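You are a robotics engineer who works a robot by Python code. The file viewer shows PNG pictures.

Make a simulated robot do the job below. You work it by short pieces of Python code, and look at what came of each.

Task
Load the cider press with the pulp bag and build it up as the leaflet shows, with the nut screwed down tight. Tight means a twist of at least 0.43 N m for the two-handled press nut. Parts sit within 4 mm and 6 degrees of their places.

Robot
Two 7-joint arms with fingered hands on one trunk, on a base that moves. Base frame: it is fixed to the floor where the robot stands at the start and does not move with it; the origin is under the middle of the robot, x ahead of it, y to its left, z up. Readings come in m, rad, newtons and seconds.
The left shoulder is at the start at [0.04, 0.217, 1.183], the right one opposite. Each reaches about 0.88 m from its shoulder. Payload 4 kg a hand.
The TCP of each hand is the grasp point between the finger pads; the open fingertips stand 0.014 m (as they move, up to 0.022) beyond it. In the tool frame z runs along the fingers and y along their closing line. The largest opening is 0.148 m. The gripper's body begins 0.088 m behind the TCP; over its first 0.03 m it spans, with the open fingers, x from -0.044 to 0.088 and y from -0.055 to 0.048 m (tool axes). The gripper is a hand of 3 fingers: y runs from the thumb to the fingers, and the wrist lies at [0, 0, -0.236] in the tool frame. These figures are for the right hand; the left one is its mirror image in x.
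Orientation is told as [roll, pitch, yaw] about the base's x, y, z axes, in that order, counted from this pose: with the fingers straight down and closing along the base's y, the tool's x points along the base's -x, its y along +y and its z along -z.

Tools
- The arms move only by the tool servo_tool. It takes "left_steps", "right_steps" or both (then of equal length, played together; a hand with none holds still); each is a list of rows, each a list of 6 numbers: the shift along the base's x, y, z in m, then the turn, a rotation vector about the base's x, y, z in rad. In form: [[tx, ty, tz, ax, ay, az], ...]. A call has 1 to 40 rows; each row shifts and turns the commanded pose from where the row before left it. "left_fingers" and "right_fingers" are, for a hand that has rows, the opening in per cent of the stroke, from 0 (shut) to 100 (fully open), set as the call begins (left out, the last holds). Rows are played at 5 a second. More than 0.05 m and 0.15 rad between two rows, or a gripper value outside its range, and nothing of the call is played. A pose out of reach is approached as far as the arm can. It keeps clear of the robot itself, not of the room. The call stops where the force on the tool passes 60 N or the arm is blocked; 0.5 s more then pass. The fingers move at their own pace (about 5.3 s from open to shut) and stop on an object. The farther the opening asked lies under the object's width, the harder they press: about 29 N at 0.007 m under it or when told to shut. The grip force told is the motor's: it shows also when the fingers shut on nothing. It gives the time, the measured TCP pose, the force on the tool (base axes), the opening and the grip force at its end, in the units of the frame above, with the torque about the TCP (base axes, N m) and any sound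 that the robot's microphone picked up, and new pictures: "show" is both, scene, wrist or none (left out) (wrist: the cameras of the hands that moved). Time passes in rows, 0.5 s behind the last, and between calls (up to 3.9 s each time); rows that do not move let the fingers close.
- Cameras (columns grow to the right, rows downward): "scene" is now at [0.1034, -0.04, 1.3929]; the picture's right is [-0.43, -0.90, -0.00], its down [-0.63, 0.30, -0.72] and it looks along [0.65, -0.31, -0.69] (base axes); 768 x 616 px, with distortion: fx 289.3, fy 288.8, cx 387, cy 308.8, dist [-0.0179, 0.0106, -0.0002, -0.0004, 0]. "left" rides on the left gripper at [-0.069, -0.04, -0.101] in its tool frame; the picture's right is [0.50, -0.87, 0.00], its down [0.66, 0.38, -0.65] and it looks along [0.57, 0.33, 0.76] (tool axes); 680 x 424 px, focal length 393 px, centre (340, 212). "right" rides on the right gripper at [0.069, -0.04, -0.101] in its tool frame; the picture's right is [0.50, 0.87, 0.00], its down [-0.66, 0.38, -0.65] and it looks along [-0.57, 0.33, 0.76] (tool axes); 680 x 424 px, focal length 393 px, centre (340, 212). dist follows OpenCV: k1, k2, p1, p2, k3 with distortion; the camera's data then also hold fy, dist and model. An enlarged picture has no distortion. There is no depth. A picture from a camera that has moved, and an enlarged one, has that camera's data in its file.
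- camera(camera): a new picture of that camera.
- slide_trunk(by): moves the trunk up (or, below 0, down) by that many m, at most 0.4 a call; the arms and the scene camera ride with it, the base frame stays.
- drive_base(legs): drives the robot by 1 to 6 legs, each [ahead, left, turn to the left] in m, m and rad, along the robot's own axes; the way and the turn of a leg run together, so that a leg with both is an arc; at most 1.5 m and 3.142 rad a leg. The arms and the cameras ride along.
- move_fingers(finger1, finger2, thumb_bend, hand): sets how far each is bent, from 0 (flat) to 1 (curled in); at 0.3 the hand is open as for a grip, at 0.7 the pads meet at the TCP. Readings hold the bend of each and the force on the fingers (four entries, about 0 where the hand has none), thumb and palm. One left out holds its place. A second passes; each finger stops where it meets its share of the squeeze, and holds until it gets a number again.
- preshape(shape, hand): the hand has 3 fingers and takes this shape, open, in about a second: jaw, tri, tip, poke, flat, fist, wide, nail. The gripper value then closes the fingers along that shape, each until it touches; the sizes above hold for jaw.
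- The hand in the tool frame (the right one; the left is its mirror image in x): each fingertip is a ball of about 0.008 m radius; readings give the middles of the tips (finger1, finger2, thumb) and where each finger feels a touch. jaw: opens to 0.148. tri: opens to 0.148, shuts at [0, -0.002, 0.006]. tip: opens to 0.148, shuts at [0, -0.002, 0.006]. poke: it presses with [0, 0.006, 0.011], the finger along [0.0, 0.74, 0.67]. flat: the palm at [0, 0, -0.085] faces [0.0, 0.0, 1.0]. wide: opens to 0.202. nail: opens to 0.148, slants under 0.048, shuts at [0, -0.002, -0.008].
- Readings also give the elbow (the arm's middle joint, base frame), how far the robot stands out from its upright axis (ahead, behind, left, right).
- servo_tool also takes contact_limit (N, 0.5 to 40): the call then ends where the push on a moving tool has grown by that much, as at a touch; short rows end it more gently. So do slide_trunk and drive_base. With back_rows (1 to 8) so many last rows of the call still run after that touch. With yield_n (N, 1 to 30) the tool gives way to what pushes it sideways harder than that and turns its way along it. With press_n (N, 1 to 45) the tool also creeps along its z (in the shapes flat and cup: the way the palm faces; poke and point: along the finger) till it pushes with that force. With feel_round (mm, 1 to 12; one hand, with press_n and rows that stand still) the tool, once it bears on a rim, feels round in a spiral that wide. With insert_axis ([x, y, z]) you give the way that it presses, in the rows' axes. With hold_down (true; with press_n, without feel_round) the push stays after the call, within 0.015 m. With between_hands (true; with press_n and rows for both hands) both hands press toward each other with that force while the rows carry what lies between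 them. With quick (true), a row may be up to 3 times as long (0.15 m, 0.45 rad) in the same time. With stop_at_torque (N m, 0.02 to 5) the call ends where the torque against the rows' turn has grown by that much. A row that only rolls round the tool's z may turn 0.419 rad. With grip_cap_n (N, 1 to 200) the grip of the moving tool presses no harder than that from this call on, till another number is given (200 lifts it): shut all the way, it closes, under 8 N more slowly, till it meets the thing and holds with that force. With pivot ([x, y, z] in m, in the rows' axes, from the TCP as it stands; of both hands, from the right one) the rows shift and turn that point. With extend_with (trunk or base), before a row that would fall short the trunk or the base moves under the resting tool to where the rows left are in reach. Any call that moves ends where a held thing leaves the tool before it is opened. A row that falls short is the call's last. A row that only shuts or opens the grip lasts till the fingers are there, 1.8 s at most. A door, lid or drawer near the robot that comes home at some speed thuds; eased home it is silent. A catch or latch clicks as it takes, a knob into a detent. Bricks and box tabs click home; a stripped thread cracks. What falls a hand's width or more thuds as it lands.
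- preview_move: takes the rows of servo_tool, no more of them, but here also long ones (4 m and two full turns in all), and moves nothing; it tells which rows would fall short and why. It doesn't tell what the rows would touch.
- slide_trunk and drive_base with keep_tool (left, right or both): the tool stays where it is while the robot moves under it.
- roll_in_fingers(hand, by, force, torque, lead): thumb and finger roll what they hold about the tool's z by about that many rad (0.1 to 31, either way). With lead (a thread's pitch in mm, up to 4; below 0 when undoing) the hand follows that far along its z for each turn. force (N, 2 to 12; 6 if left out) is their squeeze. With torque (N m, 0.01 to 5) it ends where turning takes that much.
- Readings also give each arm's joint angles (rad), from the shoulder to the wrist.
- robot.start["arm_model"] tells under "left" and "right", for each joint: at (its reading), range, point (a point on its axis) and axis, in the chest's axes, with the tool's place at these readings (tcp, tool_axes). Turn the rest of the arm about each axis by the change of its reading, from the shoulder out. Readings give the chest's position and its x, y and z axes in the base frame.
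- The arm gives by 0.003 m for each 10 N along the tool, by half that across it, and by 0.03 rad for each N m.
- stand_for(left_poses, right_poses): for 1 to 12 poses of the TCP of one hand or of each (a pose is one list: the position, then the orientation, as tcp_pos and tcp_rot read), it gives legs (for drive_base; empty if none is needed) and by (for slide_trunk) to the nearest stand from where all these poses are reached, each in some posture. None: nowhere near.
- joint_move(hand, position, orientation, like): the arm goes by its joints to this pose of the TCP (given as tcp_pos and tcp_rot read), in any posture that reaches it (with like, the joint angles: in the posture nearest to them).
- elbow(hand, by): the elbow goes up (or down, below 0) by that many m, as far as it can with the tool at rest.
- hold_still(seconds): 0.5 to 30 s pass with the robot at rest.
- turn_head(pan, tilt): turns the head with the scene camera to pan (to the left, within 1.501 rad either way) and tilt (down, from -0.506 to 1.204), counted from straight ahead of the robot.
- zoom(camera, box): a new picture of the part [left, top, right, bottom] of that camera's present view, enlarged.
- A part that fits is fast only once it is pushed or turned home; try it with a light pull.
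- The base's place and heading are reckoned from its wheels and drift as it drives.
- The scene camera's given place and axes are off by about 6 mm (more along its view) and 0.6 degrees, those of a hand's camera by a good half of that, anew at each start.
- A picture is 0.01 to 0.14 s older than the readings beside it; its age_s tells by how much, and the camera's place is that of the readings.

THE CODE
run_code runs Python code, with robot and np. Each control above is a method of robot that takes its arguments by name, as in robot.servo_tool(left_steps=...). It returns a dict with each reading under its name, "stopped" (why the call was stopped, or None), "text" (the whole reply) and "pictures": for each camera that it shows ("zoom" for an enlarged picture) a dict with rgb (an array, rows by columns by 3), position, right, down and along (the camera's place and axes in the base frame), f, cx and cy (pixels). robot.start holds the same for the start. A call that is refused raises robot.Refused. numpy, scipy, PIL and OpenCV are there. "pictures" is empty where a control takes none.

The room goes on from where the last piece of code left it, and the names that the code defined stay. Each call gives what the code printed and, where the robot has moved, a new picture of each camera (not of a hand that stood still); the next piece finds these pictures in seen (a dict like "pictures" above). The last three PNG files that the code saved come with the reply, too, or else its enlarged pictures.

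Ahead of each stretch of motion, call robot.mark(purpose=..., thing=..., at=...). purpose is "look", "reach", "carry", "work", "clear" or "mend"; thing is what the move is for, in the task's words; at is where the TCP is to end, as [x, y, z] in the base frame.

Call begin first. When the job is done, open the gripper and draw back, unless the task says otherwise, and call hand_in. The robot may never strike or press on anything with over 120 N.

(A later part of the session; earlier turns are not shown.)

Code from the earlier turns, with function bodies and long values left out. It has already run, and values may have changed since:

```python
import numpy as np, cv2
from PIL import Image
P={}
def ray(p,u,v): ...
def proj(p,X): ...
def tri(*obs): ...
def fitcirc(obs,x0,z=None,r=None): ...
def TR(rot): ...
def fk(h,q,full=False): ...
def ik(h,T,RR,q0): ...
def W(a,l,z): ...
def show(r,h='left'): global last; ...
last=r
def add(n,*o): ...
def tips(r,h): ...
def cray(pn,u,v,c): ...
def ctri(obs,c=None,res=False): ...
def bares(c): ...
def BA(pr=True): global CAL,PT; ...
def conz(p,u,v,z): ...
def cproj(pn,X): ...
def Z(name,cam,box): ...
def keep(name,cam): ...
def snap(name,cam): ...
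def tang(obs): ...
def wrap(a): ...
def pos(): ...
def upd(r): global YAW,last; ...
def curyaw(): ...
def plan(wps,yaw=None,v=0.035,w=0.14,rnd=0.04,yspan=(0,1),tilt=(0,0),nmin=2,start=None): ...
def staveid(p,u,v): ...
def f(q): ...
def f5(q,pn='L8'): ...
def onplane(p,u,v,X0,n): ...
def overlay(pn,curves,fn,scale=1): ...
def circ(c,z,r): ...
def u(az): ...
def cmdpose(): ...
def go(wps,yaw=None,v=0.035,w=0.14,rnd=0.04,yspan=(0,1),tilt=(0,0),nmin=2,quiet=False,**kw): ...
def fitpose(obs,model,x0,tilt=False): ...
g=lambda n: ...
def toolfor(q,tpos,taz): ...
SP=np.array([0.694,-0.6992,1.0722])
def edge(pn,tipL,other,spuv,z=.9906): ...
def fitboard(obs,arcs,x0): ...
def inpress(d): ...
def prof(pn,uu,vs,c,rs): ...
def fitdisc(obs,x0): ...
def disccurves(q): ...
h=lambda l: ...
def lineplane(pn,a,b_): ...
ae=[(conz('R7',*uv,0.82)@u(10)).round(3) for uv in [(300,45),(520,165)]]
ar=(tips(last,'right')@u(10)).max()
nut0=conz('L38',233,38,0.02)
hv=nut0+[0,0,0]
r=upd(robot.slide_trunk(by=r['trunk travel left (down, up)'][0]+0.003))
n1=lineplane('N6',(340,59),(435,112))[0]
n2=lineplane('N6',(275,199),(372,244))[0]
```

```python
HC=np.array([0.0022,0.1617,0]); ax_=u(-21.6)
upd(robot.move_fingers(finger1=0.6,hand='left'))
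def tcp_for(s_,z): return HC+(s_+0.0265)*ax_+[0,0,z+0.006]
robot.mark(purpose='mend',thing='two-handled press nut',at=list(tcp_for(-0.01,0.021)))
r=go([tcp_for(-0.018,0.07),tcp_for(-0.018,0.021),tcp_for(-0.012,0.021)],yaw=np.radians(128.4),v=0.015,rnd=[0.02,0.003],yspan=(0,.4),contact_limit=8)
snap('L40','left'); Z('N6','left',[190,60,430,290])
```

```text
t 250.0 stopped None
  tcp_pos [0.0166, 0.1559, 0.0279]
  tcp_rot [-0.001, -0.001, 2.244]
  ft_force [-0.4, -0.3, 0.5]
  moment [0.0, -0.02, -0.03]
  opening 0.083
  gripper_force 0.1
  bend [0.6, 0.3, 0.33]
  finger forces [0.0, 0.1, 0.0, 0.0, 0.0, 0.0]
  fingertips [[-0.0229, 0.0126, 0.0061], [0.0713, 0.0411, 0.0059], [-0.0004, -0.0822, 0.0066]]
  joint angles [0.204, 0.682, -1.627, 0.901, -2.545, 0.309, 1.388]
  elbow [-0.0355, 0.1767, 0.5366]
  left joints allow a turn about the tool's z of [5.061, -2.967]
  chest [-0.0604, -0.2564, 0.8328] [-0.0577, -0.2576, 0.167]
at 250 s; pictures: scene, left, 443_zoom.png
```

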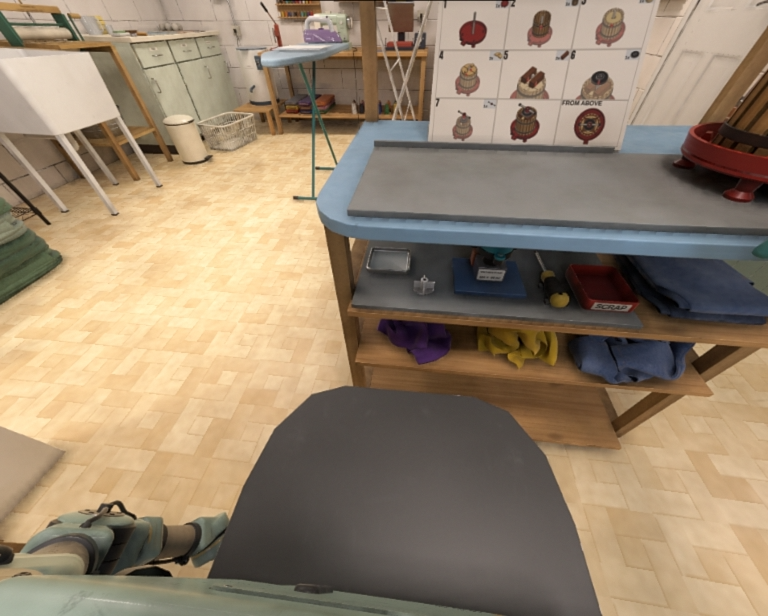

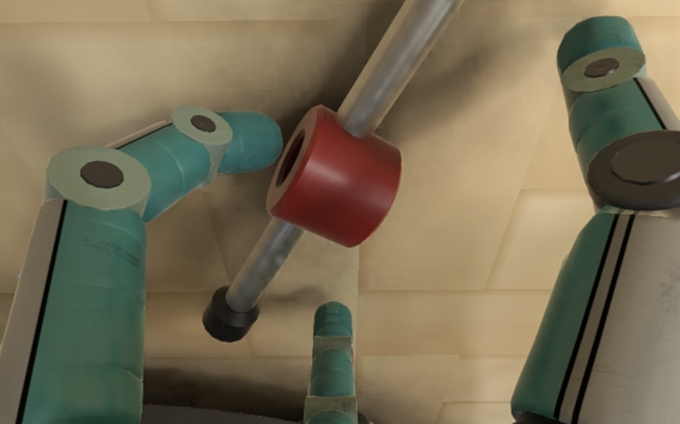

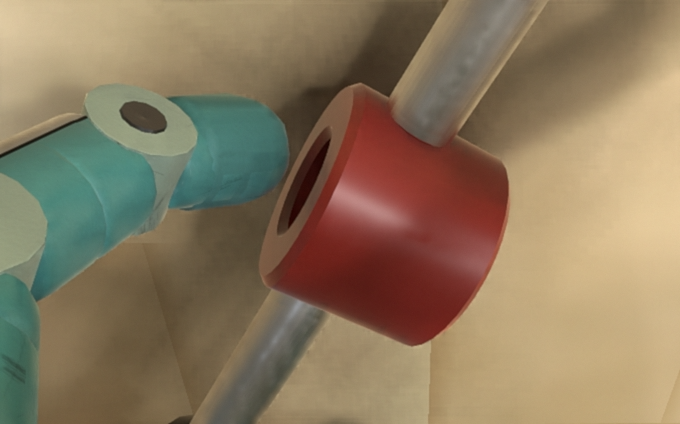

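```python
X,e=ctri([('N6',304,180),('L39',304.8,67.5)]); print(X,e, conz('N6',304,180,0.0205), tips(last,'left')[0], cproj('N6',tips(last,'left')[0]))
print([abs(lineplane('N6',*l)[0]@X-lineplane('N6',*l)[1]) for l in (((362,83),(505,163)),((265,285),(413,346)))])
```

```text
[0.0028 0.1607 0.0179] [0.7, 0.7] [0.00355116 0.16241107 0.0205    ] [-0.00752808  0.16595642  0.02181031] [[238.79000268 157.92787776]]
[np.float64(0.01991794918506351), np.float64(0.01971597854195456)]
at 250 s; pictures: none, as the robot has not moved
```

```python
HC=np.array([0.003,0.1615,0])
pts=[(-0.010,0.0185),(-0.002,0.0185)]+[(0.031-0.0372*np.cos(np.radians(30.7+t)),-0.0005+0.0372*np.sin(np.radians(30.7+t))) for t in (10,20,30,40,50)]+[(0.032,0.038),(0.042,0.040),(0.048,0.046),(0.050,0.06)]
X=np.array([cmdpose()]+[tcp_for(*p) for p in pts]); rows=np.c_[np.diff(X,axis=0),np.zeros((len(pts),3))].tolist()
r=upd(robot.servo_tool(left_steps=rows,contact_limit=12)); show(r)
snap('L41','left')
```

```text
t 253.9 stopped None
  tcp_pos [0.074, 0.1321, 0.0664]
  tcp_rot [-0.001, -0.003, 2.244]
  ft_force [0.3, 0.0, -0.1]
  moment [0.02, -0.02, 0.01]
  opening 0.0831
  gripper_force 0.1
  bend [0.6, 0.3, 0.33]
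  finger forces [0.0, 0.0, 0.0, 0.0, 0.0, 0.0]
  fingertips [[-0.0222, 0.0137, 0.0067], [0.0713, 0.0411, 0.0059], [-0.0004, -0.0822, 0.0066]]
  joint angles [0.323, 0.749, -1.641, 1.159, -2.658, 0.552, 1.421]
  elbow [-0.0106, 0.2035, 0.5626]
  left joints allow a turn about the tool's z of [5.061, -2.443]
  chest [-0.0603, -0.2564, 0.8329] [-0.0578, -0.2576, 0.167]
at 254 s; pictures: scene, left
```

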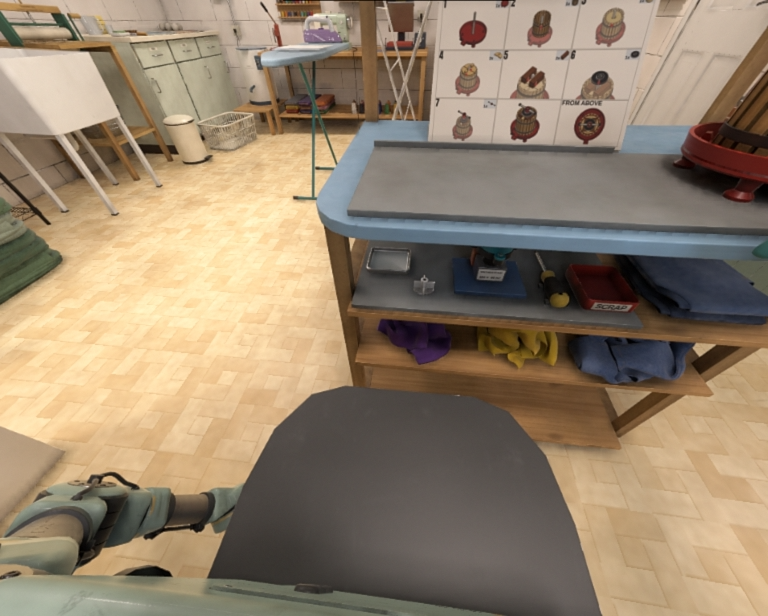

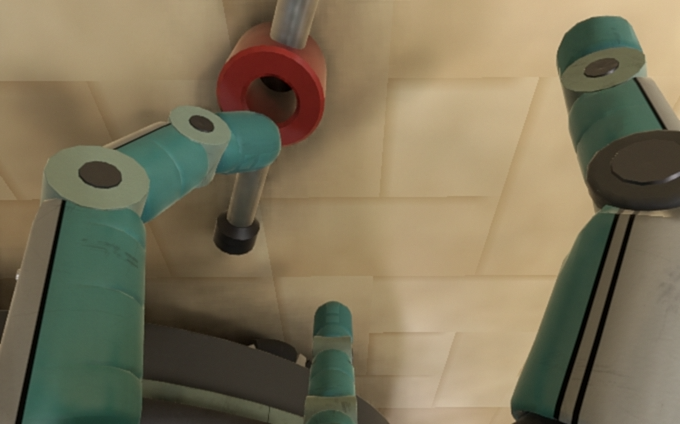

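```python
c_,e=fitcirc([('L41',[(217,93),(230,60),(272,45),(310,60),(325,98),(312,130),(285,145)])],[.05,.14,.03,.02],z=0.0295); print(c_,e)
a_=conz('L41',297,3,0.018);b_=conz('L41',236,232,0.018); al=np.degrees(np.arctan2(*(a_-b_)[1::-1])); print(a_,b_,al)
NC=np.r_[c_[:2],0]
robot.mark(purpose='reach',thing='two-handled press nut',at=[NC[0],NC[1],0.027])
r=go([NC+[0,0,0.062],NC+[0,0,0.052]],yaw=np.radians(al+60),v=0.006,w=0.08,rnd=0.008,yspan=(0,.8),left_fingers=48)
snap('L42','left')
```

```text
[0.0507 0.1454 0.0295 0.0193] 0.0004
[0.05633995 0.17544022 0.018     ] [0.03423308 0.06486086 0.018     ] 78.69455209046255
t 256.2 stopped None
  tcp_pos [0.0504, 0.145, 0.0513]
  tcp_rot [-0.004, 0.005, 2.422]
  ft_force [-0.2, 0.3, 0.0]
  moment [-0.02, -0.04, 0.02]
  opening 0.0709
  gripper_force 0.1
  bend [0.51, 0.51, 0.51]
  finger forces [0.1, 0.1, 0.0, 0.1, 0.1, 0.1]
  fingertips [[-0.037, 0.0213, 0.0052], [0.0382, 0.0214, 0.006], [-0.0001, -0.0431, 0.0061]]
  joint angles [0.234, 0.738, -1.546, 1.073, -2.62, 0.478, 1.515]
  elbow [-0.0295, 0.1943, 0.5504]
  left joints allow a turn about the tool's z of [5.236, -2.443]
  chest [-0.0603, -0.2564, 0.8329] [-0.0577, -0.2576, 0.167]
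at 256 s; pictures: scene, left
```

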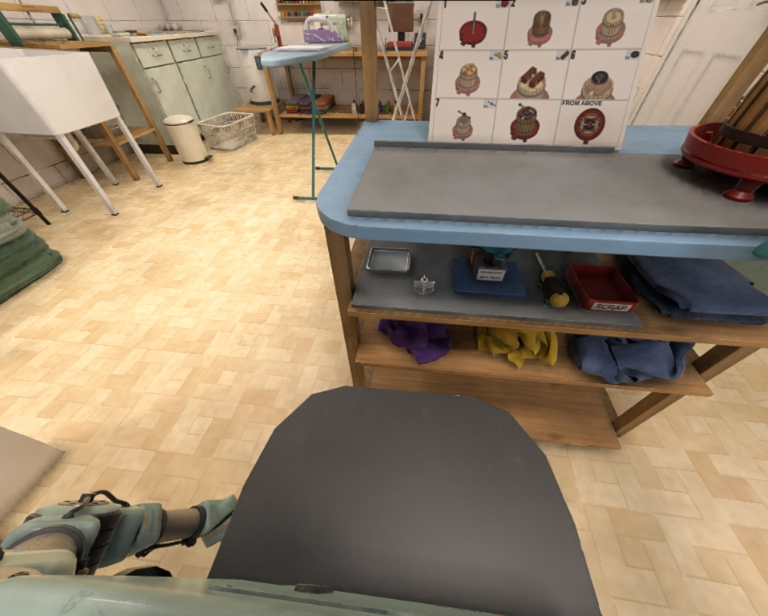

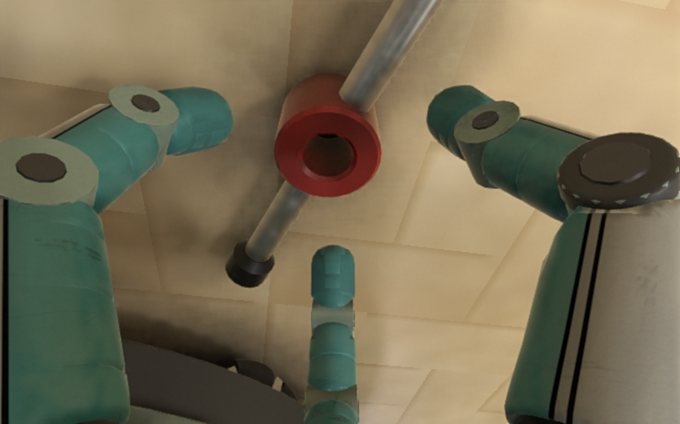

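```python
c_,e=fitcirc([('L42',[(274,152),(288,122),(328,109),(367,122),(382,153),(367,184),(328,197),(290,184)])],[.05,.14,.03,.02],z=0.0295); print(c_,e, ctri([('L42',328,156),('L41',271,98)]))
a_=conz('L42',416,3,0.018);b_=conz('L42',251,262,0.018); al=np.degrees(np.arctan2(*(a_-b_)[1::-1])); print(al)
NC=np.r_[c_[:2],0]
r=go([NC+[0,0,0.025]],yaw=np.radians(al+60),v=0.008,contact_limit=5)
assert not r['stopped']
r=upd(robot.servo_tool(left_steps=[[0]*6]*2,left_fingers=0,grip_cap_n=18)); show(r)
snap('L43','left'); Image.fromarray(P['L43']['rgb']).save('l43.png')
assert 0.03<r['left_opening']<0.045
robot.mark(purpose='carry',thing='two-handled press nut',at=[SP[0],SP[1],1.10])
r=go([pos()+[0,0,0.04]],yaw=np.radians(al+60),v=0.012)
snap('L44','left')
```

```text
[0.0495 0.1454 0.0295 0.019 ] 0.0003 (array([0.0499, 0.1441, 0.0267]), [0.2, 0.2])
78.8477375194286
t 258.1 stopped None
  tcp_pos [0.0492, 0.1453, 0.0265]
  tcp_rot [-0.004, 0.005, 2.422]
  ft_force [0.3, -0.1, -0.5]
  moment [-0.02, -0.01, 0.01]
  opening 0.0709
  gripper_force 0.1
  bend [0.51, 0.51, 0.51]
  finger forces [0.1, 0.0, 0.0, 0.0, 0.1, 0.0]
  fingertips [[-0.037, 0.0213, 0.0052], [0.0382, 0.0214, 0.006], [-0.0001, -0.0431, 0.0061]]
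  joint angles [0.239, 0.642, -1.592, 0.873, -2.443, 0.361, 1.417]
  elbow [-0.0186, 0.1677, 0.5305]
  left joints allow a turn about the tool's z of [5.411, -2.618]
  chest [-0.0603, -0.2564, 0.8329] [-0.0577, -0.2576, 0.167]
t 260.2 stopped None
  tcp_pos [0.0491, 0.1452, 0.0242]
  tcp_rot [-0.004, 0.005, 2.422]
  ft_force [0.2, 1.1, 0.3]
  moment [0.0, 0.0, 0.0]
  opening 0.0348
  gripper_force 12.5
  bend [0.61, 0.6, 0.61]
  finger forces [11.1, 12.1, 0.0, 0.0, 11.5, 0.1]
  fingertips [[-0.0218, 0.0119, 0.0053], [0.0235, 0.0132, 0.0061], [0.0001, -0.0242, 0.0054]]
  joint angles [0.239, 0.641, -1.593, 0.867, -2.44, 0.36, 1.414]
  elbow [-0.0178, 0.1679, 0.5324]
  left_mean force [0.54, 0.05, 0.22]
  left_touch [[-0.0173, 0.0115, 0.0048], [0.0184, 0.011, 0.0049], [-0.0002, -0.0187, 0.0044]]
  right_mean force [-0.07, 0.0, 0.06]
  left joints allow a turn about the tool's z of [5.411, -2.618]
  chest [-0.0603, -0.2563, 0.8329] [-0.0577, -0.2576, 0.167]
t 261.8 stopped None
  tcp_pos [0.0484, 0.1446, 0.0644]
  tcp_rot [0.003, -0.001, 2.421]
  ft_force [0.2, -0.3, -3.3]
  moment [0.01, 0.0, 0.02]
  opening 0.0347
  gripper_force 18.0
  bend [0.61, 0.6, 0.61]
  finger forces [15.5, 16.2, 0.0, 0.0, 15.4, 0.1]
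  fingertips [[-0.0218, 0.0131, 0.0058], [0.0235, 0.0132, 0.0061], [0.0002, -0.0232, 0.0051]]
  joint angles [0.248, 0.782, -1.562, 1.162, -2.663, 0.525, 1.552]
  elbow [-0.0305, 0.2094, 0.5614]
  left_touch [[-0.0169, 0.0108, 0.0046], [0.0181, 0.0107, 0.0059], [-0.0006, -0.0177, 0.0049]]
  left joints allow a turn about the tool's z of [5.236, -2.443]
  chest [-0.0603, -0.2561, 0.8325] [-0.0577, -0.2576, 0.167]
at 262 s; pictures: scene, left, l43.png
```

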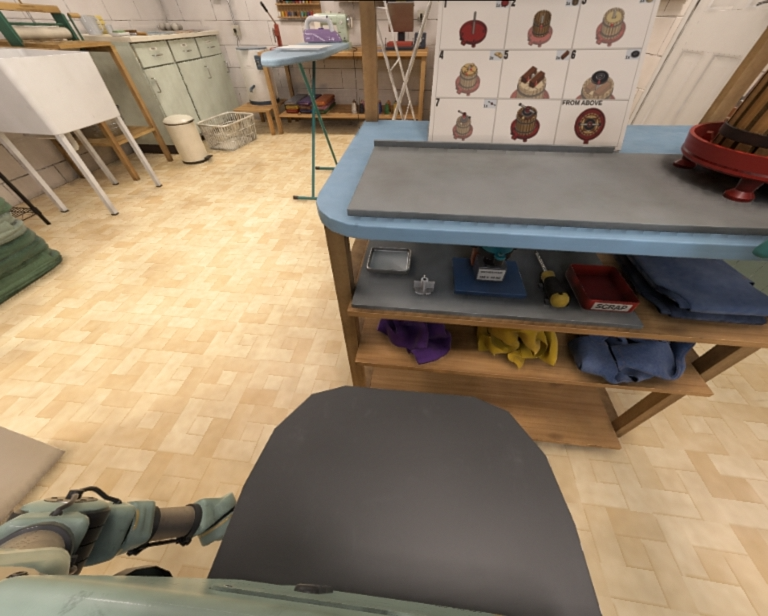

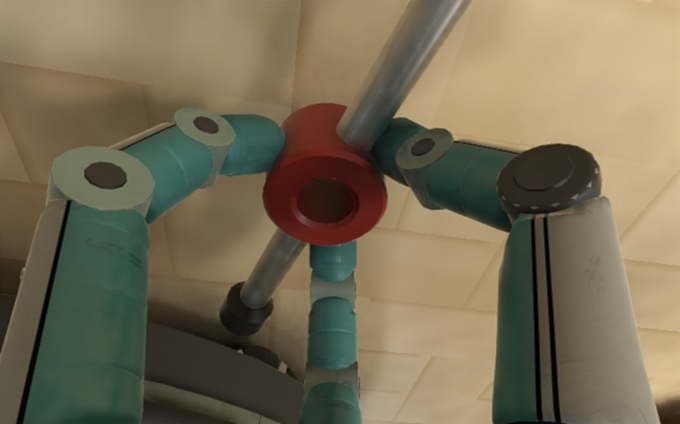

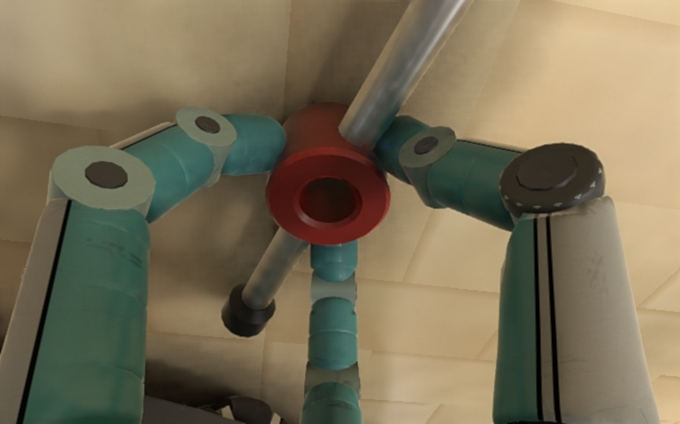

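```python
ST44=last
r=upd(robot.slide_trunk(by=0.40))
wps=[[0.20,0.20,0.80],[0.31,0.07,1.11]]
rows=plan(wps,np.radians(150),0.04,0.12,0.12,(0,1),(0,0),start=cmdpose()); pv=robot.preview_move(left_steps=rows); print(len(rows),pv['text'])
assert 'every row is in reach' in pv and not r['stopped']
r=upd(robot.servo_tool(left_steps=rows)); show(r)
assert not r['stopped'] and r['left_tcp_pos'][2]>1.05
r=upd(robot.drive_base(legs=[[0.200,-0.434,0]])); show(r)
Z('S13','scene',[405,290,535,455]); Z('R5','right',[400,60,600,300])
```

```text
21 every row is in reach
left fingertips at the last pose, as now bent (base frame): [[0.285, 0.07, 1.105], [0.322, 0.047, 1.104], [0.322, 0.09, 1.105]]
t 272.6 stopped None
  tcp_pos [0.311, 0.0715, 1.1114]
  tcp_rot [-0.002, -0.002, 2.616]
  ft_force [0.4, 0.3, -3.1]
  moment [-0.01, 0.01, -0.01]
  opening 0.0337
  gripper_force 18.1
  bend [0.61, 0.6, 0.62]
  finger forces [17.8, 17.9, 0.0, 0.0, 14.6, 0.1]
  fingertips [[-0.021, 0.0131, 0.0049], [0.0215, 0.0138, 0.0061], [-0.0003, -0.0231, 0.0065]]
  joint angles [1.7, 0.923, -1.342, 2.026, -2.206, 2.32, 1.164]
  elbow [0.1334, 0.2722, 1.2669]
  left_touch [[-0.0174, 0.0122, 0.0054], [0.0171, 0.0123, 0.0059], [0.0004, -0.0183, 0.0061]]
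  left joints allow a turn about the tool's z of [4.363, -2.094]
  chest [-0.0588, -0.2562, 1.2327] [-0.0578, -0.2576, 0.167]
t 276.3 stopped None
  tcp_pos [0.5795, -0.3216, 1.1108]
  tcp_rot [0.0, -0.003, 2.62]
  ft_force [0.1, 0.1, -2.9]
  moment [-0.01, 0.02, 0.0]
  opening 0.0338
  gripper_force 17.4
  bend [0.61, 0.6, 0.62]
  finger forces [17.3, 18.0, 0.0, 0.0, 14.8, 0.0]
  fingertips [[-0.021, 0.0131, 0.0049], [0.0234, 0.0129, 0.0059], [-0.0003, -0.0231, 0.0065]]
  joint angles [1.698, 0.927, -1.339, 2.028, -2.204, 2.32, 1.173]
  elbow [0.4018, -0.1196, 1.269]
  left_touch [[-0.0178, 0.0123, 0.0059], [0.0181, 0.011, 0.0055], [0.0, -0.0183, 0.007]]
  chest [0.2078, -0.6464, 1.2315] [0.2024, -0.6463, 0.164]
at 276 s; pictures: scene, right, left, 466_zoom.png, 467_zoom.png
```

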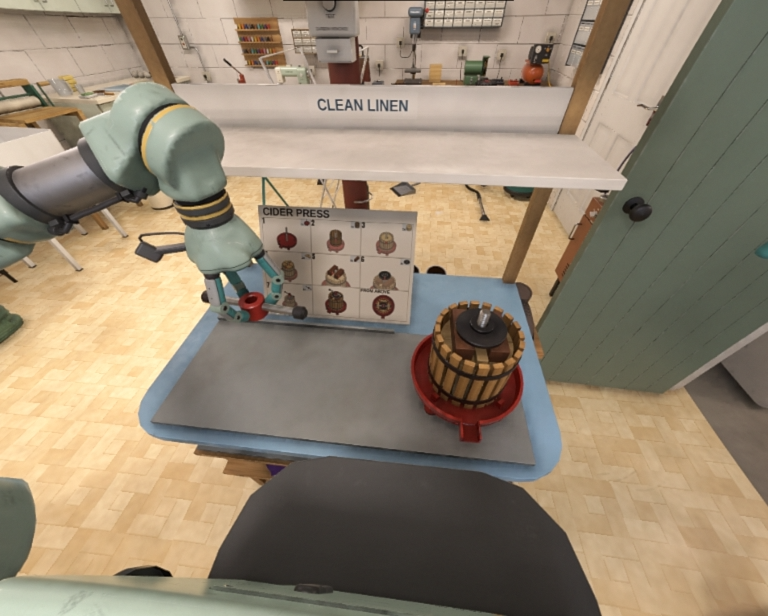

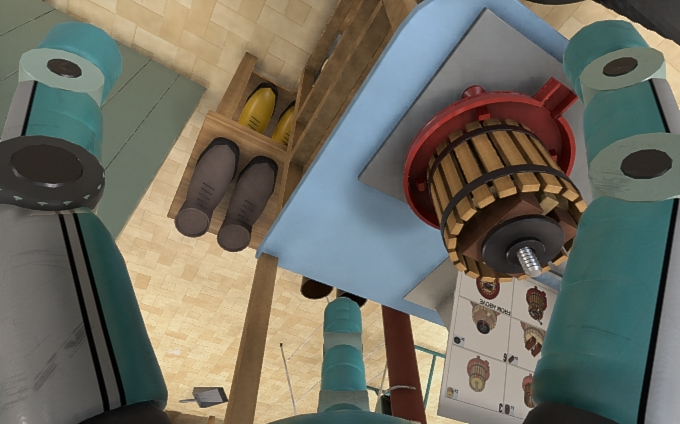

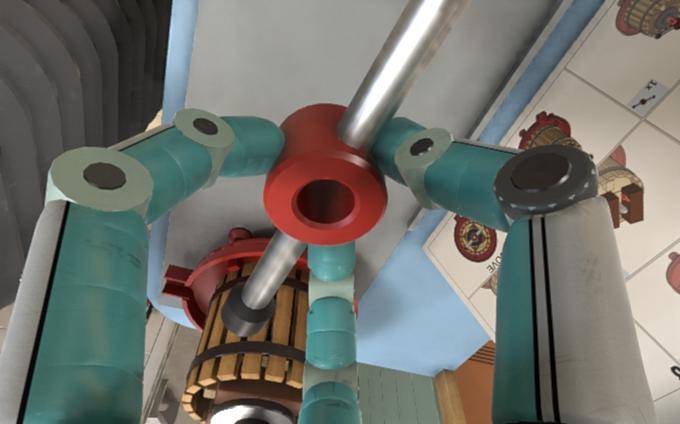

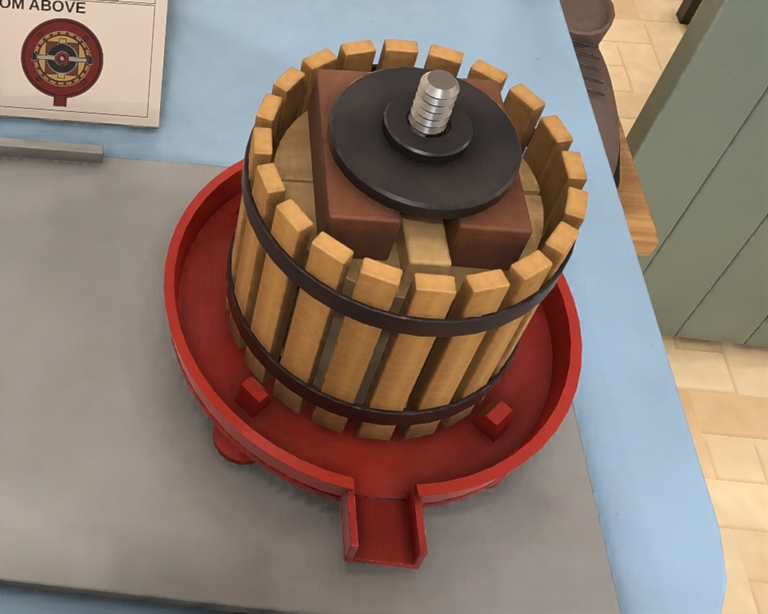

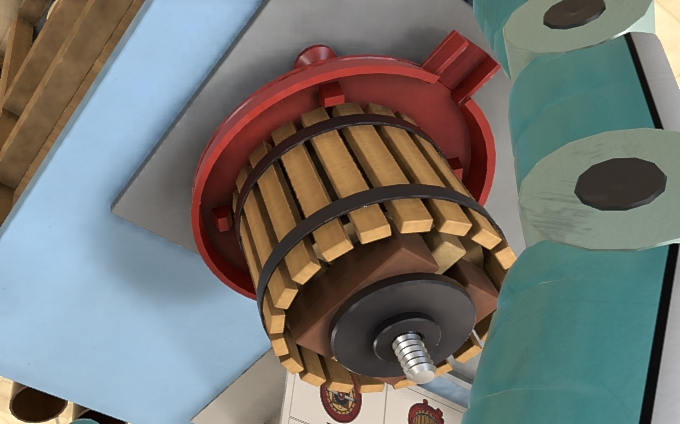

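```python
X,e=ctri([('S13',441,78),('R5',423,378)]); print(X,e)
SPs=X.copy(); SP=X+np.array([-0.0016,0.0007,0]); SP[2]=1.0722
print('spout',ctri([('S13',352,545),('R5',497,66)]),ctri([('S13',423,553),('R5',467,43)]))
robot.mark(purpose='carry',thing='two-handled press nut',at=[SP[0],SP[1],1.096])
wps=[[SP[0]-0.01,SP[1]+0.05,1.135],[SP[0],SP[1],1.13],[SP[0],SP[1],1.108]]
rows=plan(wps,np.radians(228),0.03,0.12,[0.04,0.012],(0,0.9),(0,0),start=cmdpose())
pv=robot.preview_move(left_steps=rows+[[0,0,-0.001,0,0,-0.39]]*15); print(len(rows),pv['text'])
assert 'every row is in reach' in robot.preview_move(left_steps=rows)
r=upd(robot.servo_tool(left_steps=rows)); show(r)
snap('L45','left');Z('S12','scene',[445,270,545,350]); Z('R5','right',[480,220,590,330])
```

```text
[ 0.692  -0.6968  1.0728] [0.7, 0.7]
spout (array([ 0.5454, -0.7023,  0.8808]), [0.9, 0.9]) (array([ 0.5499, -0.7365,  0.8832]), [1.0, 1.0])
17 every row is in reach
left fingertips at the last pose, as now bent (base frame): [[0.696, -0.72, 1.088], [0.709, -0.678, 1.087], [0.668, -0.689, 1.087]]
t 281.3 stopped None
  tcp_pos [0.6905, -0.6945, 1.1088]
  tcp_rot [-0.004, 0.006, -2.306]
  ft_force [-0.1, -0.8, -3.5]
  moment [0.02, 0.01, -0.03]
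  opening 0.0335
  gripper_force 18.5
  bend [0.61, 0.61, 0.62]
  finger forces [16.6, 18.1, 0.0, 0.0, 13.5, 0.1]
  fingertips [[-0.0223, 0.0132, 0.0045], [0.022, 0.0126, 0.0061], [-0.0003, -0.0231, 0.0065]]
  joint angles [1.639, -0.145, -1.269, 1.264, -2.499, 2.384, 2.759]
  elbow [0.5708, -0.4511, 1.2653]
  left_touch [[-0.0174, 0.0117, 0.0048], [0.0184, 0.0107, 0.0061], [-0.0017, -0.0176, 0.0058]]
  left joints allow a turn about the tool's z of [5.934, -0.349]
  chest [0.2099, -0.6503, 1.232] [0.2024, -0.6463, 0.164]
at 281 s; pictures: scene, left, 474_zoom.png, 475_zoom.png
```

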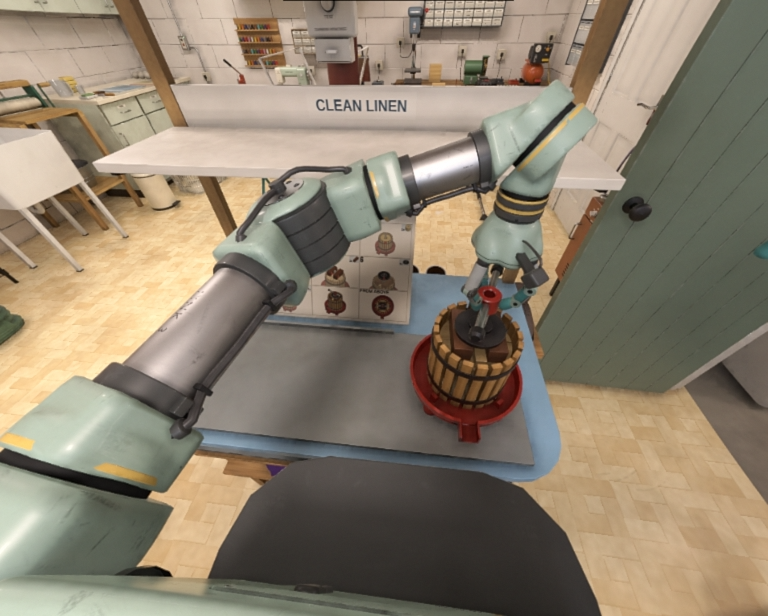

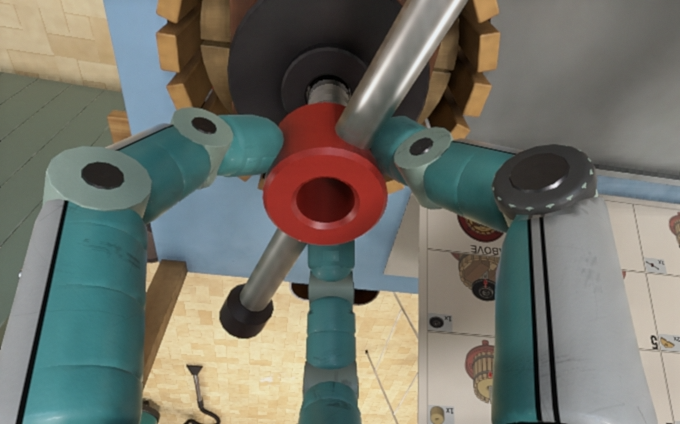

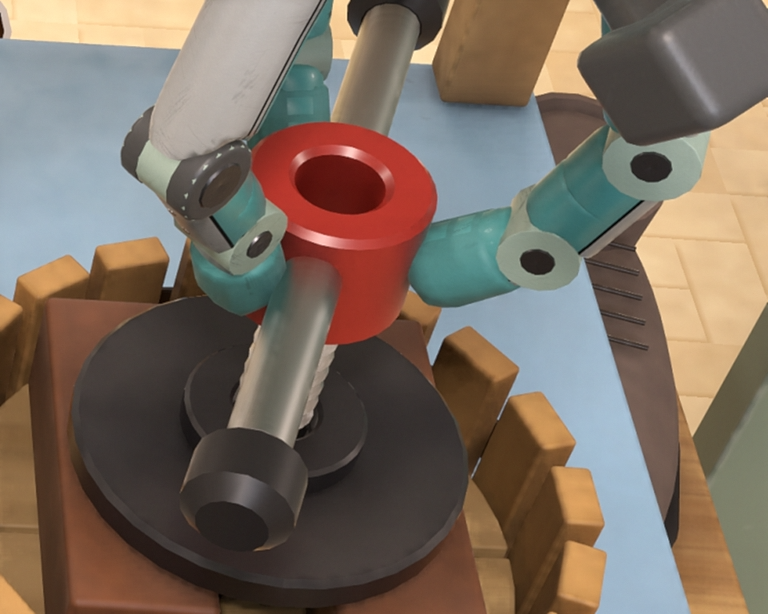

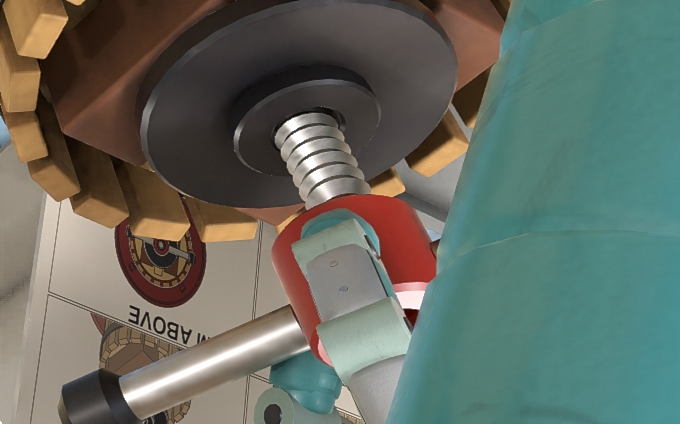

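```python
def az_(pn,uv):
    o,d=cray(pn,*uv,CAL); return np.arctan2(d[1],d[0]),np.linalg.norm((SPs-o)[:2])
def mid(pn,a,b_):
    (x,D),(y,_)=az_(pn,a),az_(pn,b_); a0=np.arctan2(*(SPs-cray(pn,0,0,CAL)[0])[1::-1]); return round(wrap((x+y)/2-a0)*D,4),round(abs(x-y)*D,4),round(np.degrees(a0))
print('R hub bottom',mid('R5',(272,250),(412,215)),'spindle',mid('R5',(283,158),(352,148)),mid('R5',(300,195),(368,185)))
print('S hub top',mid('S12',(250,172),(437,200)),'right edge',az_('S12',(437,200)),az_('S12',(405,300)),'spindle',mid('S12',(247,365),(331,370)))
print('L hub bottom',mid('L45',(283,122),(372,125)),'top',mid('L45',(263,190),(387,190)),'spindle',mid('L45',(307,100),(351,100)))
print('top',ctri([('S12',343,179),('L45',326,202)]))
print('knobs',ctri([('R5',97,402),('L45',246,311)]))
```

```text
R hub bottom (np.float64(-0.0027), np.float64(0.0373), 72) spindle (np.float64(0.001), np.float64(0.0183), 72) (np.float64(0.0006), np.float64(0.0177), 72)
S hub top (np.float64(0.0001), np.float64(0.0378), -10) right edge (np.float64(-0.22810801463023164), np.float64(0.37894367964056347)) (np.float64(-0.23123276394477169), np.float64(0.37894367964056347)) spindle (np.float64(-0.0015), np.float64(0.0179), -10)
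L hub bottom (np.float64(0.0014), np.float64(0.0362), 14) top (np.float64(0.0017), np.float64(0.0396), 14) spindle (np.float64(0.0015), np.float64(0.02), 14)
top (array([ 0.6866, -0.696 ,  1.1182]), [0.8, 0.8])
knobs (array([ 0.7773, -0.7088,  1.096 ]), [0.4, 0.4])
at 281 s; pictures: none, as the robot has not moved
```

```python
tg_=pos()+[-0.0036,-0.0009,0]
r=go([tg_+[0,0,-0.003],[tg_[0],tg_[1],1.088]],yaw=np.radians(228),rnd=0.002,v=0.003,yspan=(0,.3),contact_limit=4)
snap('L45','left');Z('S12','scene',[445,270,545,350]); Z('R5','right',[480,220,590,330])
```

```text
t 283.5 stopped stopped in row 9 (left hand): the force on the tool changed by as much as was asked; the commanded pose now lies on the row's line, as far along as the tool got
  tcp_pos [0.6869, -0.6944, 1.0966]
  tcp_rot [0.0, -0.001, -2.306]
  ft_force [-1.2, 0.4, -1.3]
  moment [0.06, -0.02, 0.05]
  opening 0.0336
  gripper_force 17.6
  bend [0.61, 0.61, 0.62]
  finger forces [16.4, 18.0, 0.1, 0.0, 14.3, 0.0]
  fingertips [[-0.0216, 0.0135, 0.0052], [0.022, 0.0126, 0.0061], [-0.0003, -0.0231, 0.0065]]
  joint angles [1.609, -0.138, -1.269, 1.295, -2.508, 2.372, 2.787]
  elbow [0.5729, -0.4471, 1.2582]
  left_touch [[-0.017, 0.0111, 0.0045], [0.0187, 0.012, 0.0055], [-0.0011, -0.0178, 0.0056]]
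  left joints allow a turn about the tool's z of [5.934, -0.349]
  stopped in row 9 (left hand) the force on the tool changed by as much as was asked; the commanded pose now lies on the row's line, as far along as the tool got
  chest [0.2096, -0.6501, 1.232] [0.2024, -0.6462, 0.164]
at 284 s; pictures: scene, left, 480_zoom.png, 481_zoom.png
```

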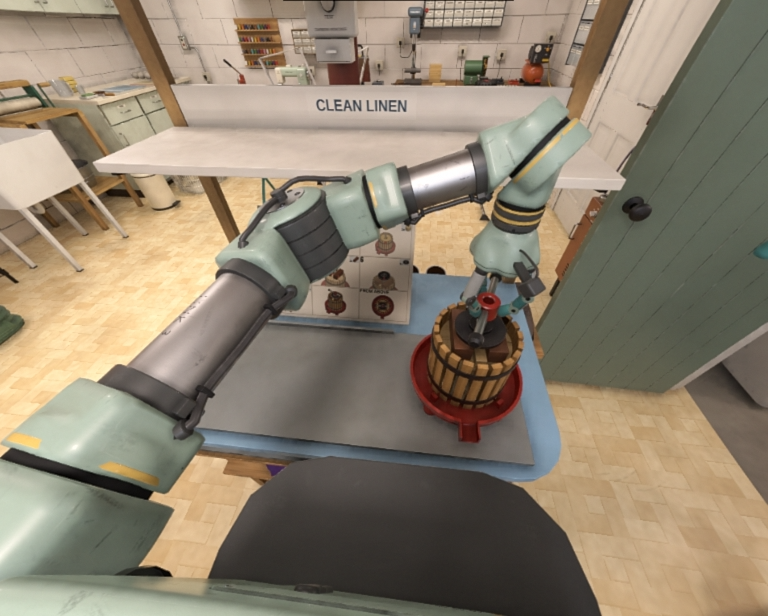

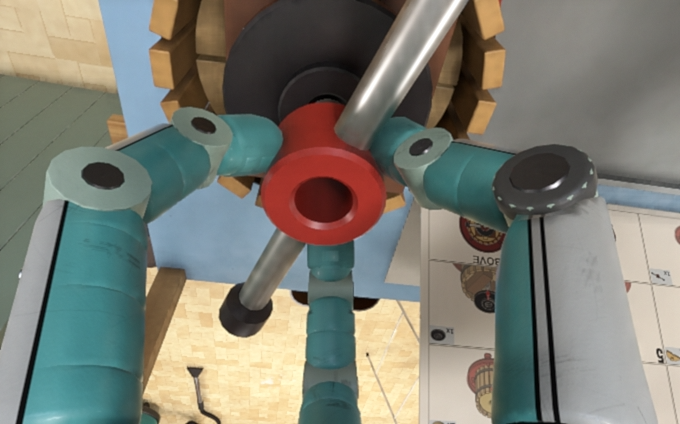

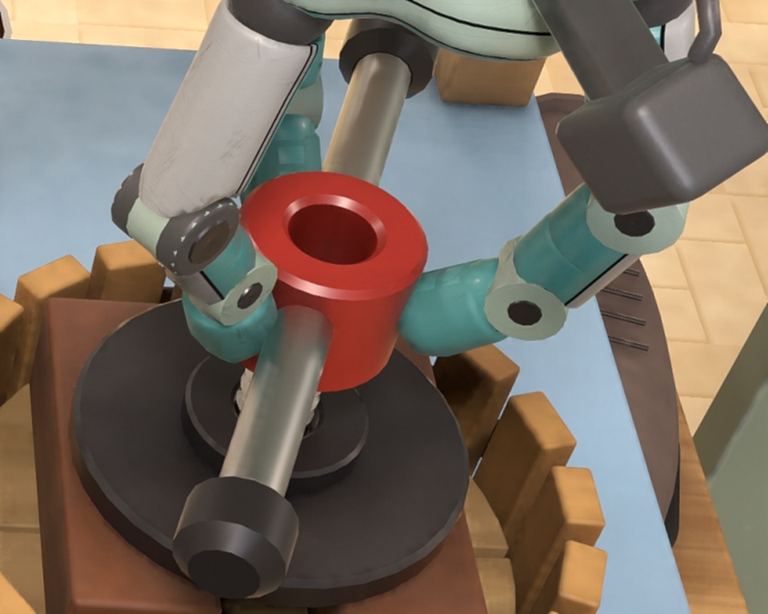

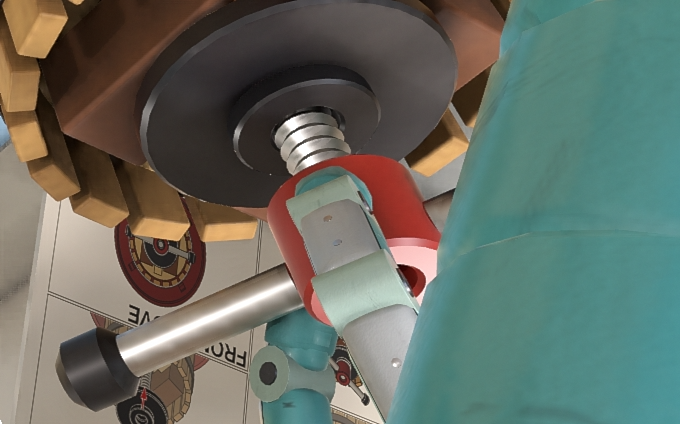

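```python
print('R',mid('R5',(268,222),(411,176)),'S',mid('S12',(241,222),(428,250)))
kf=ctri([('R5',96,369),('S12',387,55)]); ht=conz('S12',335,227,kf[0][2]+0.012); print('far knob',kf,'hub top if level',ht.round(4),'near knob if level',conz('S12',235,537,kf[0][2]).round(4))
ecc=TR(last['left_tcp_rot'])@np.array([0.0,0.0023,0]); print(ecc, pos()+ecc)
robot.mark(purpose='work',thing='two-handled press nut',at=list(pos()-[0,0,0.005]))
r=upd(robot.servo_tool(left_steps=[[0,0,0,0,0,-0.145]]*20,pivot=list(ecc),press_n=3,stop_at_torque=0.25)); show(r)
snap('L45','left');Z('S12','scene',[435,260,555,360]); Z('R5','right',[470,210,590,330])
```

```text
R (np.float64(0.0006), np.float64(0.0398), 72) S (np.float64(-0.0011), np.float64(0.0386), -10)
far knob (array([ 0.7728, -0.711 ,  1.0868]), [0.6, 0.6]) hub top if level [ 0.6938 -0.6981  1.0988] near knob if level [ 0.6119 -0.684   1.0868]
[ 0.0017059 -0.0015427  0.       ] [ 0.6886059 -0.6959427  1.0966   ]
t 288.1 stopped None
  tcp_pos [0.6905, -0.6984, 1.0943]
  tcp_rot [0.005, -0.002, 1.078]
  ft_force [-0.5, 0.4, -0.1]
  moment [-0.05, 0.01, 0.1]
  opening 0.0336
  gripper_force 18.6
  bend [0.61, 0.61, 0.62]
  finger forces [17.8, 18.4, 0.0, 0.0, 13.0, 0.1]
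  fingertips [[-0.0216, 0.0135, 0.0052], [0.022, 0.0126, 0.0061], [0.0006, -0.0221, 0.0061]]
  joint angles [1.824, -0.124, -1.607, 1.264, -1.937, 1.929, 0.108]
  elbow [0.5642, -0.4471, 1.323]
  left_touch [[-0.0183, 0.012, 0.0052], [0.0172, 0.011, 0.0056], [-0.0004, -0.0173, 0.006]]
  left joints allow a turn about the tool's z of [3.142, -3.316]
  chest [0.2094, -0.6489, 1.2327] [0.2024, -0.6462, 0.164]
at 288 s; pictures: scene, left, 485_zoom.png, 486_zoom.png
```

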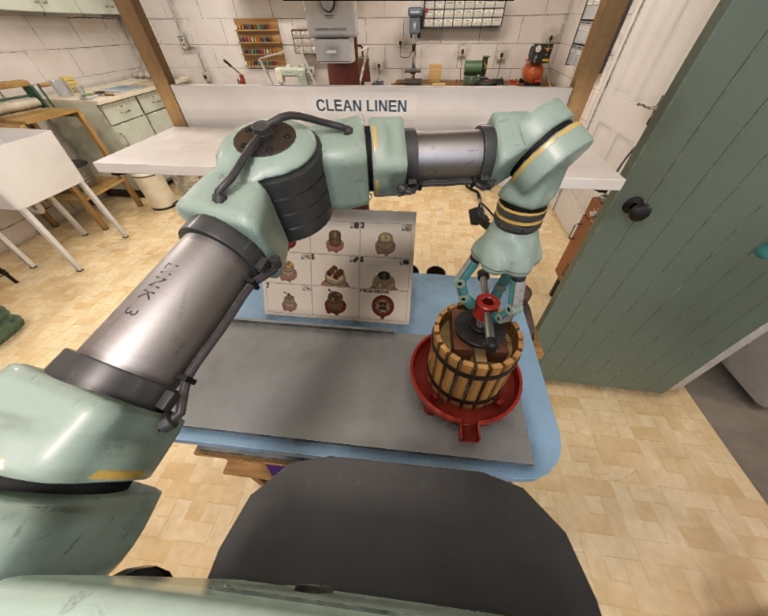

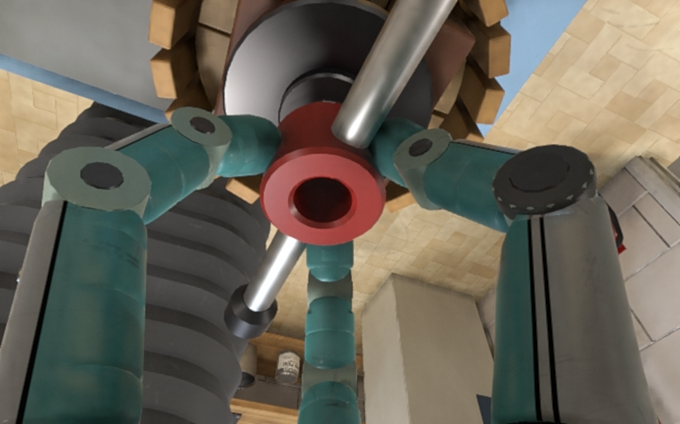

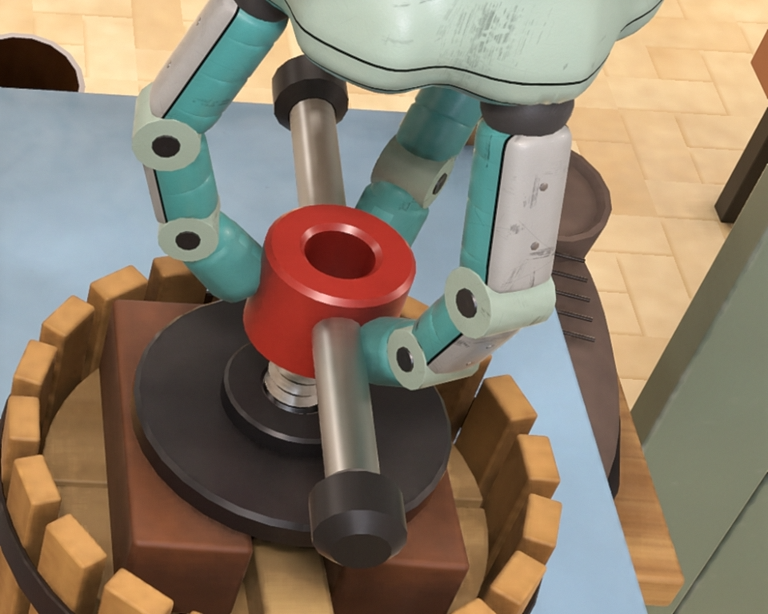

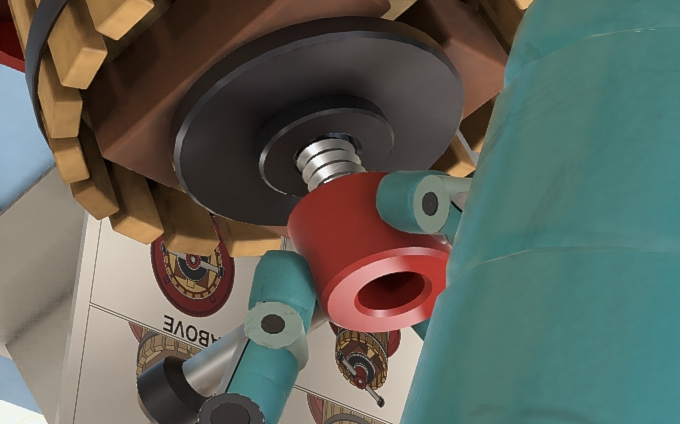

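```python
import inspect
print({k:v for k,v in last.items() if k not in ('pictures','text')})
Z('a1','scene',[405,260,555,420])
Z('a2','right',[400,60,600,300])
```

```text
{'stopped': None, 't': 288.1, 'left_tcp_pos': [0.6905, -0.6984, 1.0943], 'left_tcp_rot': [0.005, -0.002, 1.078], 'left_ft_force': [-0.5, 0.4, -0.1], 'left_moment': [-0.05, 0.01, 0.1], 'left_opening': 0.0336, 'left_gripper_force': 18.6, 'left_shape': 'jaw', 'left_bend': [0.61, 0.61, 0.62], 'left_finger forces': [17.8, 18.4, 0.0, 0.0, 13.0, 0.1], 'left_fingertips': [[-0.0216, 0.0135, 0.0052], [0.022, 0.0126, 0.0061], [0.0006, -0.0221, 0.0061]], 'left_touch': [[-0.0183, 0.012, 0.0052], [0.0172, 0.011, 0.0056], [-0.0004, -0.0173, 0.006]], 'left_joint angles': [1.824, -0.124, -1.607, 1.264, -1.937, 1.929, 0.108], 'left_elbow': [0.5642, -0.4471, 1.323], 'right_tcp_pos': [0.6273, -1.0218, 1.25], 'right_tcp_rot': [0.001, 0.0, 0.159], 'right_ft_force': [0.2, 0.1, -0.1], 'right_moment': [-0.01, -0.01, 0.0], 'right_opening': 0.148, 'right_gripper_force': 0.1, 'right_shape': 'jaw', 'right_bend': [0.3, 0.3, 0.3], 'right_finger forces': [0.0, 0.0, 0.0, 0.0, 0.0, 0.0], 'right_fingertips': [[0.0714, 0.0413, 0.0064], [-0.0707, 0.0412, 0.0065], [0.0001, -0.0824, 0.0068]], 'right_joint angles': [-0.087, 2.171, 0.363, 1.775, -1.616, 2.04, 1.262], 'right_elbow': [0.3721, -1.14, 1.4476], "left joints allow a turn about the tool's z of": [3.142, -3.316], 'trunk travel left (down, up)': [-0.403, 0.102], 'robot x, y, heading': [0.2024, -0.6462, 0.164], 'stands out': [0.574, 0.276, 0.276, 0.593], 'chest position': [0.2094, -0.6489, 1.2327], 'chest axes': [[0.9869, 0.1612, -0.0037], [-0.1612, 0.9869, 0.0023], [0.004, -0.0016, 1.0]], 'head pan, tilt': [0.099, 0.799]}
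at 288 s; pictures: 488_zoom.png, 489_zoom.png
```

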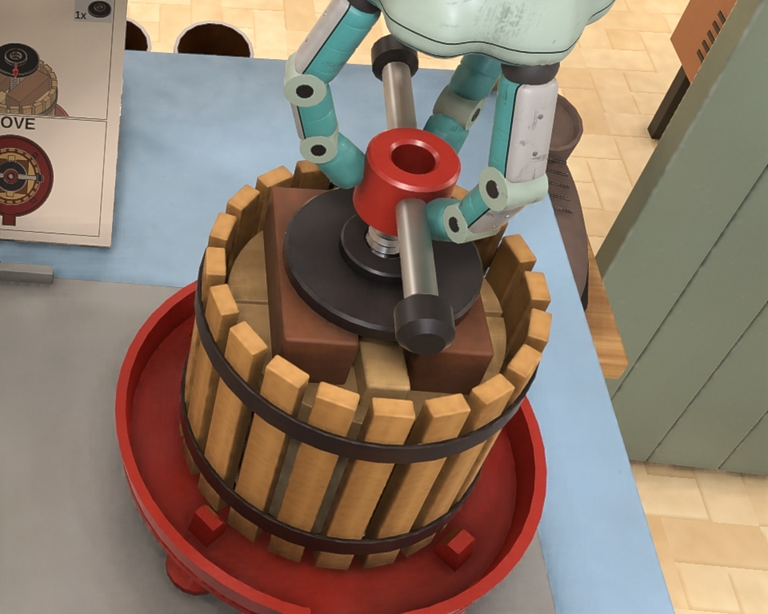

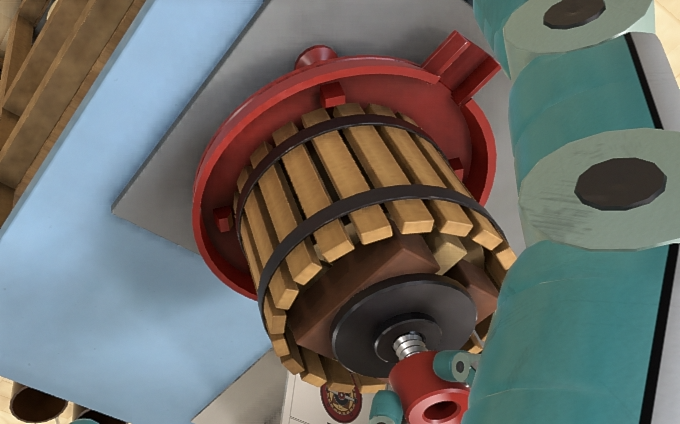

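```python
ecc=TR(last['left_tcp_rot'])@np.array([0,0.0023,0])
robot.mark(purpose='work',thing='two-handled press nut',at=[0.687,-0.695,1.092])
rows=[[0,0,-0.145/(2*np.pi)*0.005,0,0,-0.145]]*20
pv=robot.preview_move(left_steps=rows); print(pv['text'][:400])
r=robot.servo_tool(left_steps=rows,pivot=ecc.tolist(),press_n=3,stop_at_torque=0.25); show(r)
print(r['text'][:600])
Z('a1','scene',[405,260,555,420])
Z('a2','right',[420,160,620,340])
```

```text
every row is in reach
left fingertips at the last pose, as now bent (base frame): [[0.699, -0.723, 1.086], [0.709, -0.681, 1.085], [0.669, -0.693, 1.085]]
t 292.8 stopped None
  tcp_pos [0.6868, -0.6962, 1.0919]
  tcp_rot [0.001, 0.0, -1.818]
  ft_force [1.2, 2.2, 0.3]
  moment [0.04, 0.01, 0.09]
  opening 0.0344
  gripper_force 18.0
  bend [0.61, 0.61, 0.61]
  finger forces [17.8, 19.9, 0.0, 0.1, 13.6, 0.0]
  fingertips [[-0.0216, 0.0135, 0.0052], [0.022, 0.0126, 0.0061], [-0.0001, -0.0219, 0.0054]]
  joint angles [1.93, -0.124, -1.772, 1.299, -1.693, 1.733, -2.723]
  elbow [0.5518, -0.4465, 1.3539]
  left_touch [[-0.0172, 0.0114, 0.0049], [0.0185, 0.0118, 0.0052], [-0.0011, -0.0184, 0.0052]]
  left joints allow a turn about the tool's z of [0.175, -6.109]
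  chest [0.2098, -0.6486, 1.2327] [0.2024, -0.6463, 0.164]
t: 292.8
left_tcp_pos: [0.6868, -0.6962, 1.0919]
left_tcp_rot: [0.001, 0.0, -1.818]
left_ft_force: [1.2, 2.2, 0.3]
left_moment: [0.04, 0.01, 0.09]
left_opening: 0.0344
left_gripper_force: 18.0
left_shape: jaw
left_bend: [0.61, 0.61, 0.61]
left_finger forces: [17.8, 19.9, 0.0, 0.1, 13.6, 0.0]
left_fingertips: [[-0.0216, 0.0135, 0.0052], [0.022, 0.0126, 0.0061], [-0.0001, -0.0219, 0.0054]]
left_touch: [[-0.0172, 0.0114, 0.0049], [0.0185, 0.0118, 0.0052], [-0.0011, -0.0184, 0.0052]]
left_joint angles: [1.93, -0.124, -1.772, 1.299, -1.693, 1.733, -2.723]
left_elbow: [0.5518, -0.4465, 1.3539]
right
at 293 s; pictures: scene, left, 492_zoom.png, 493_zoom.png
```

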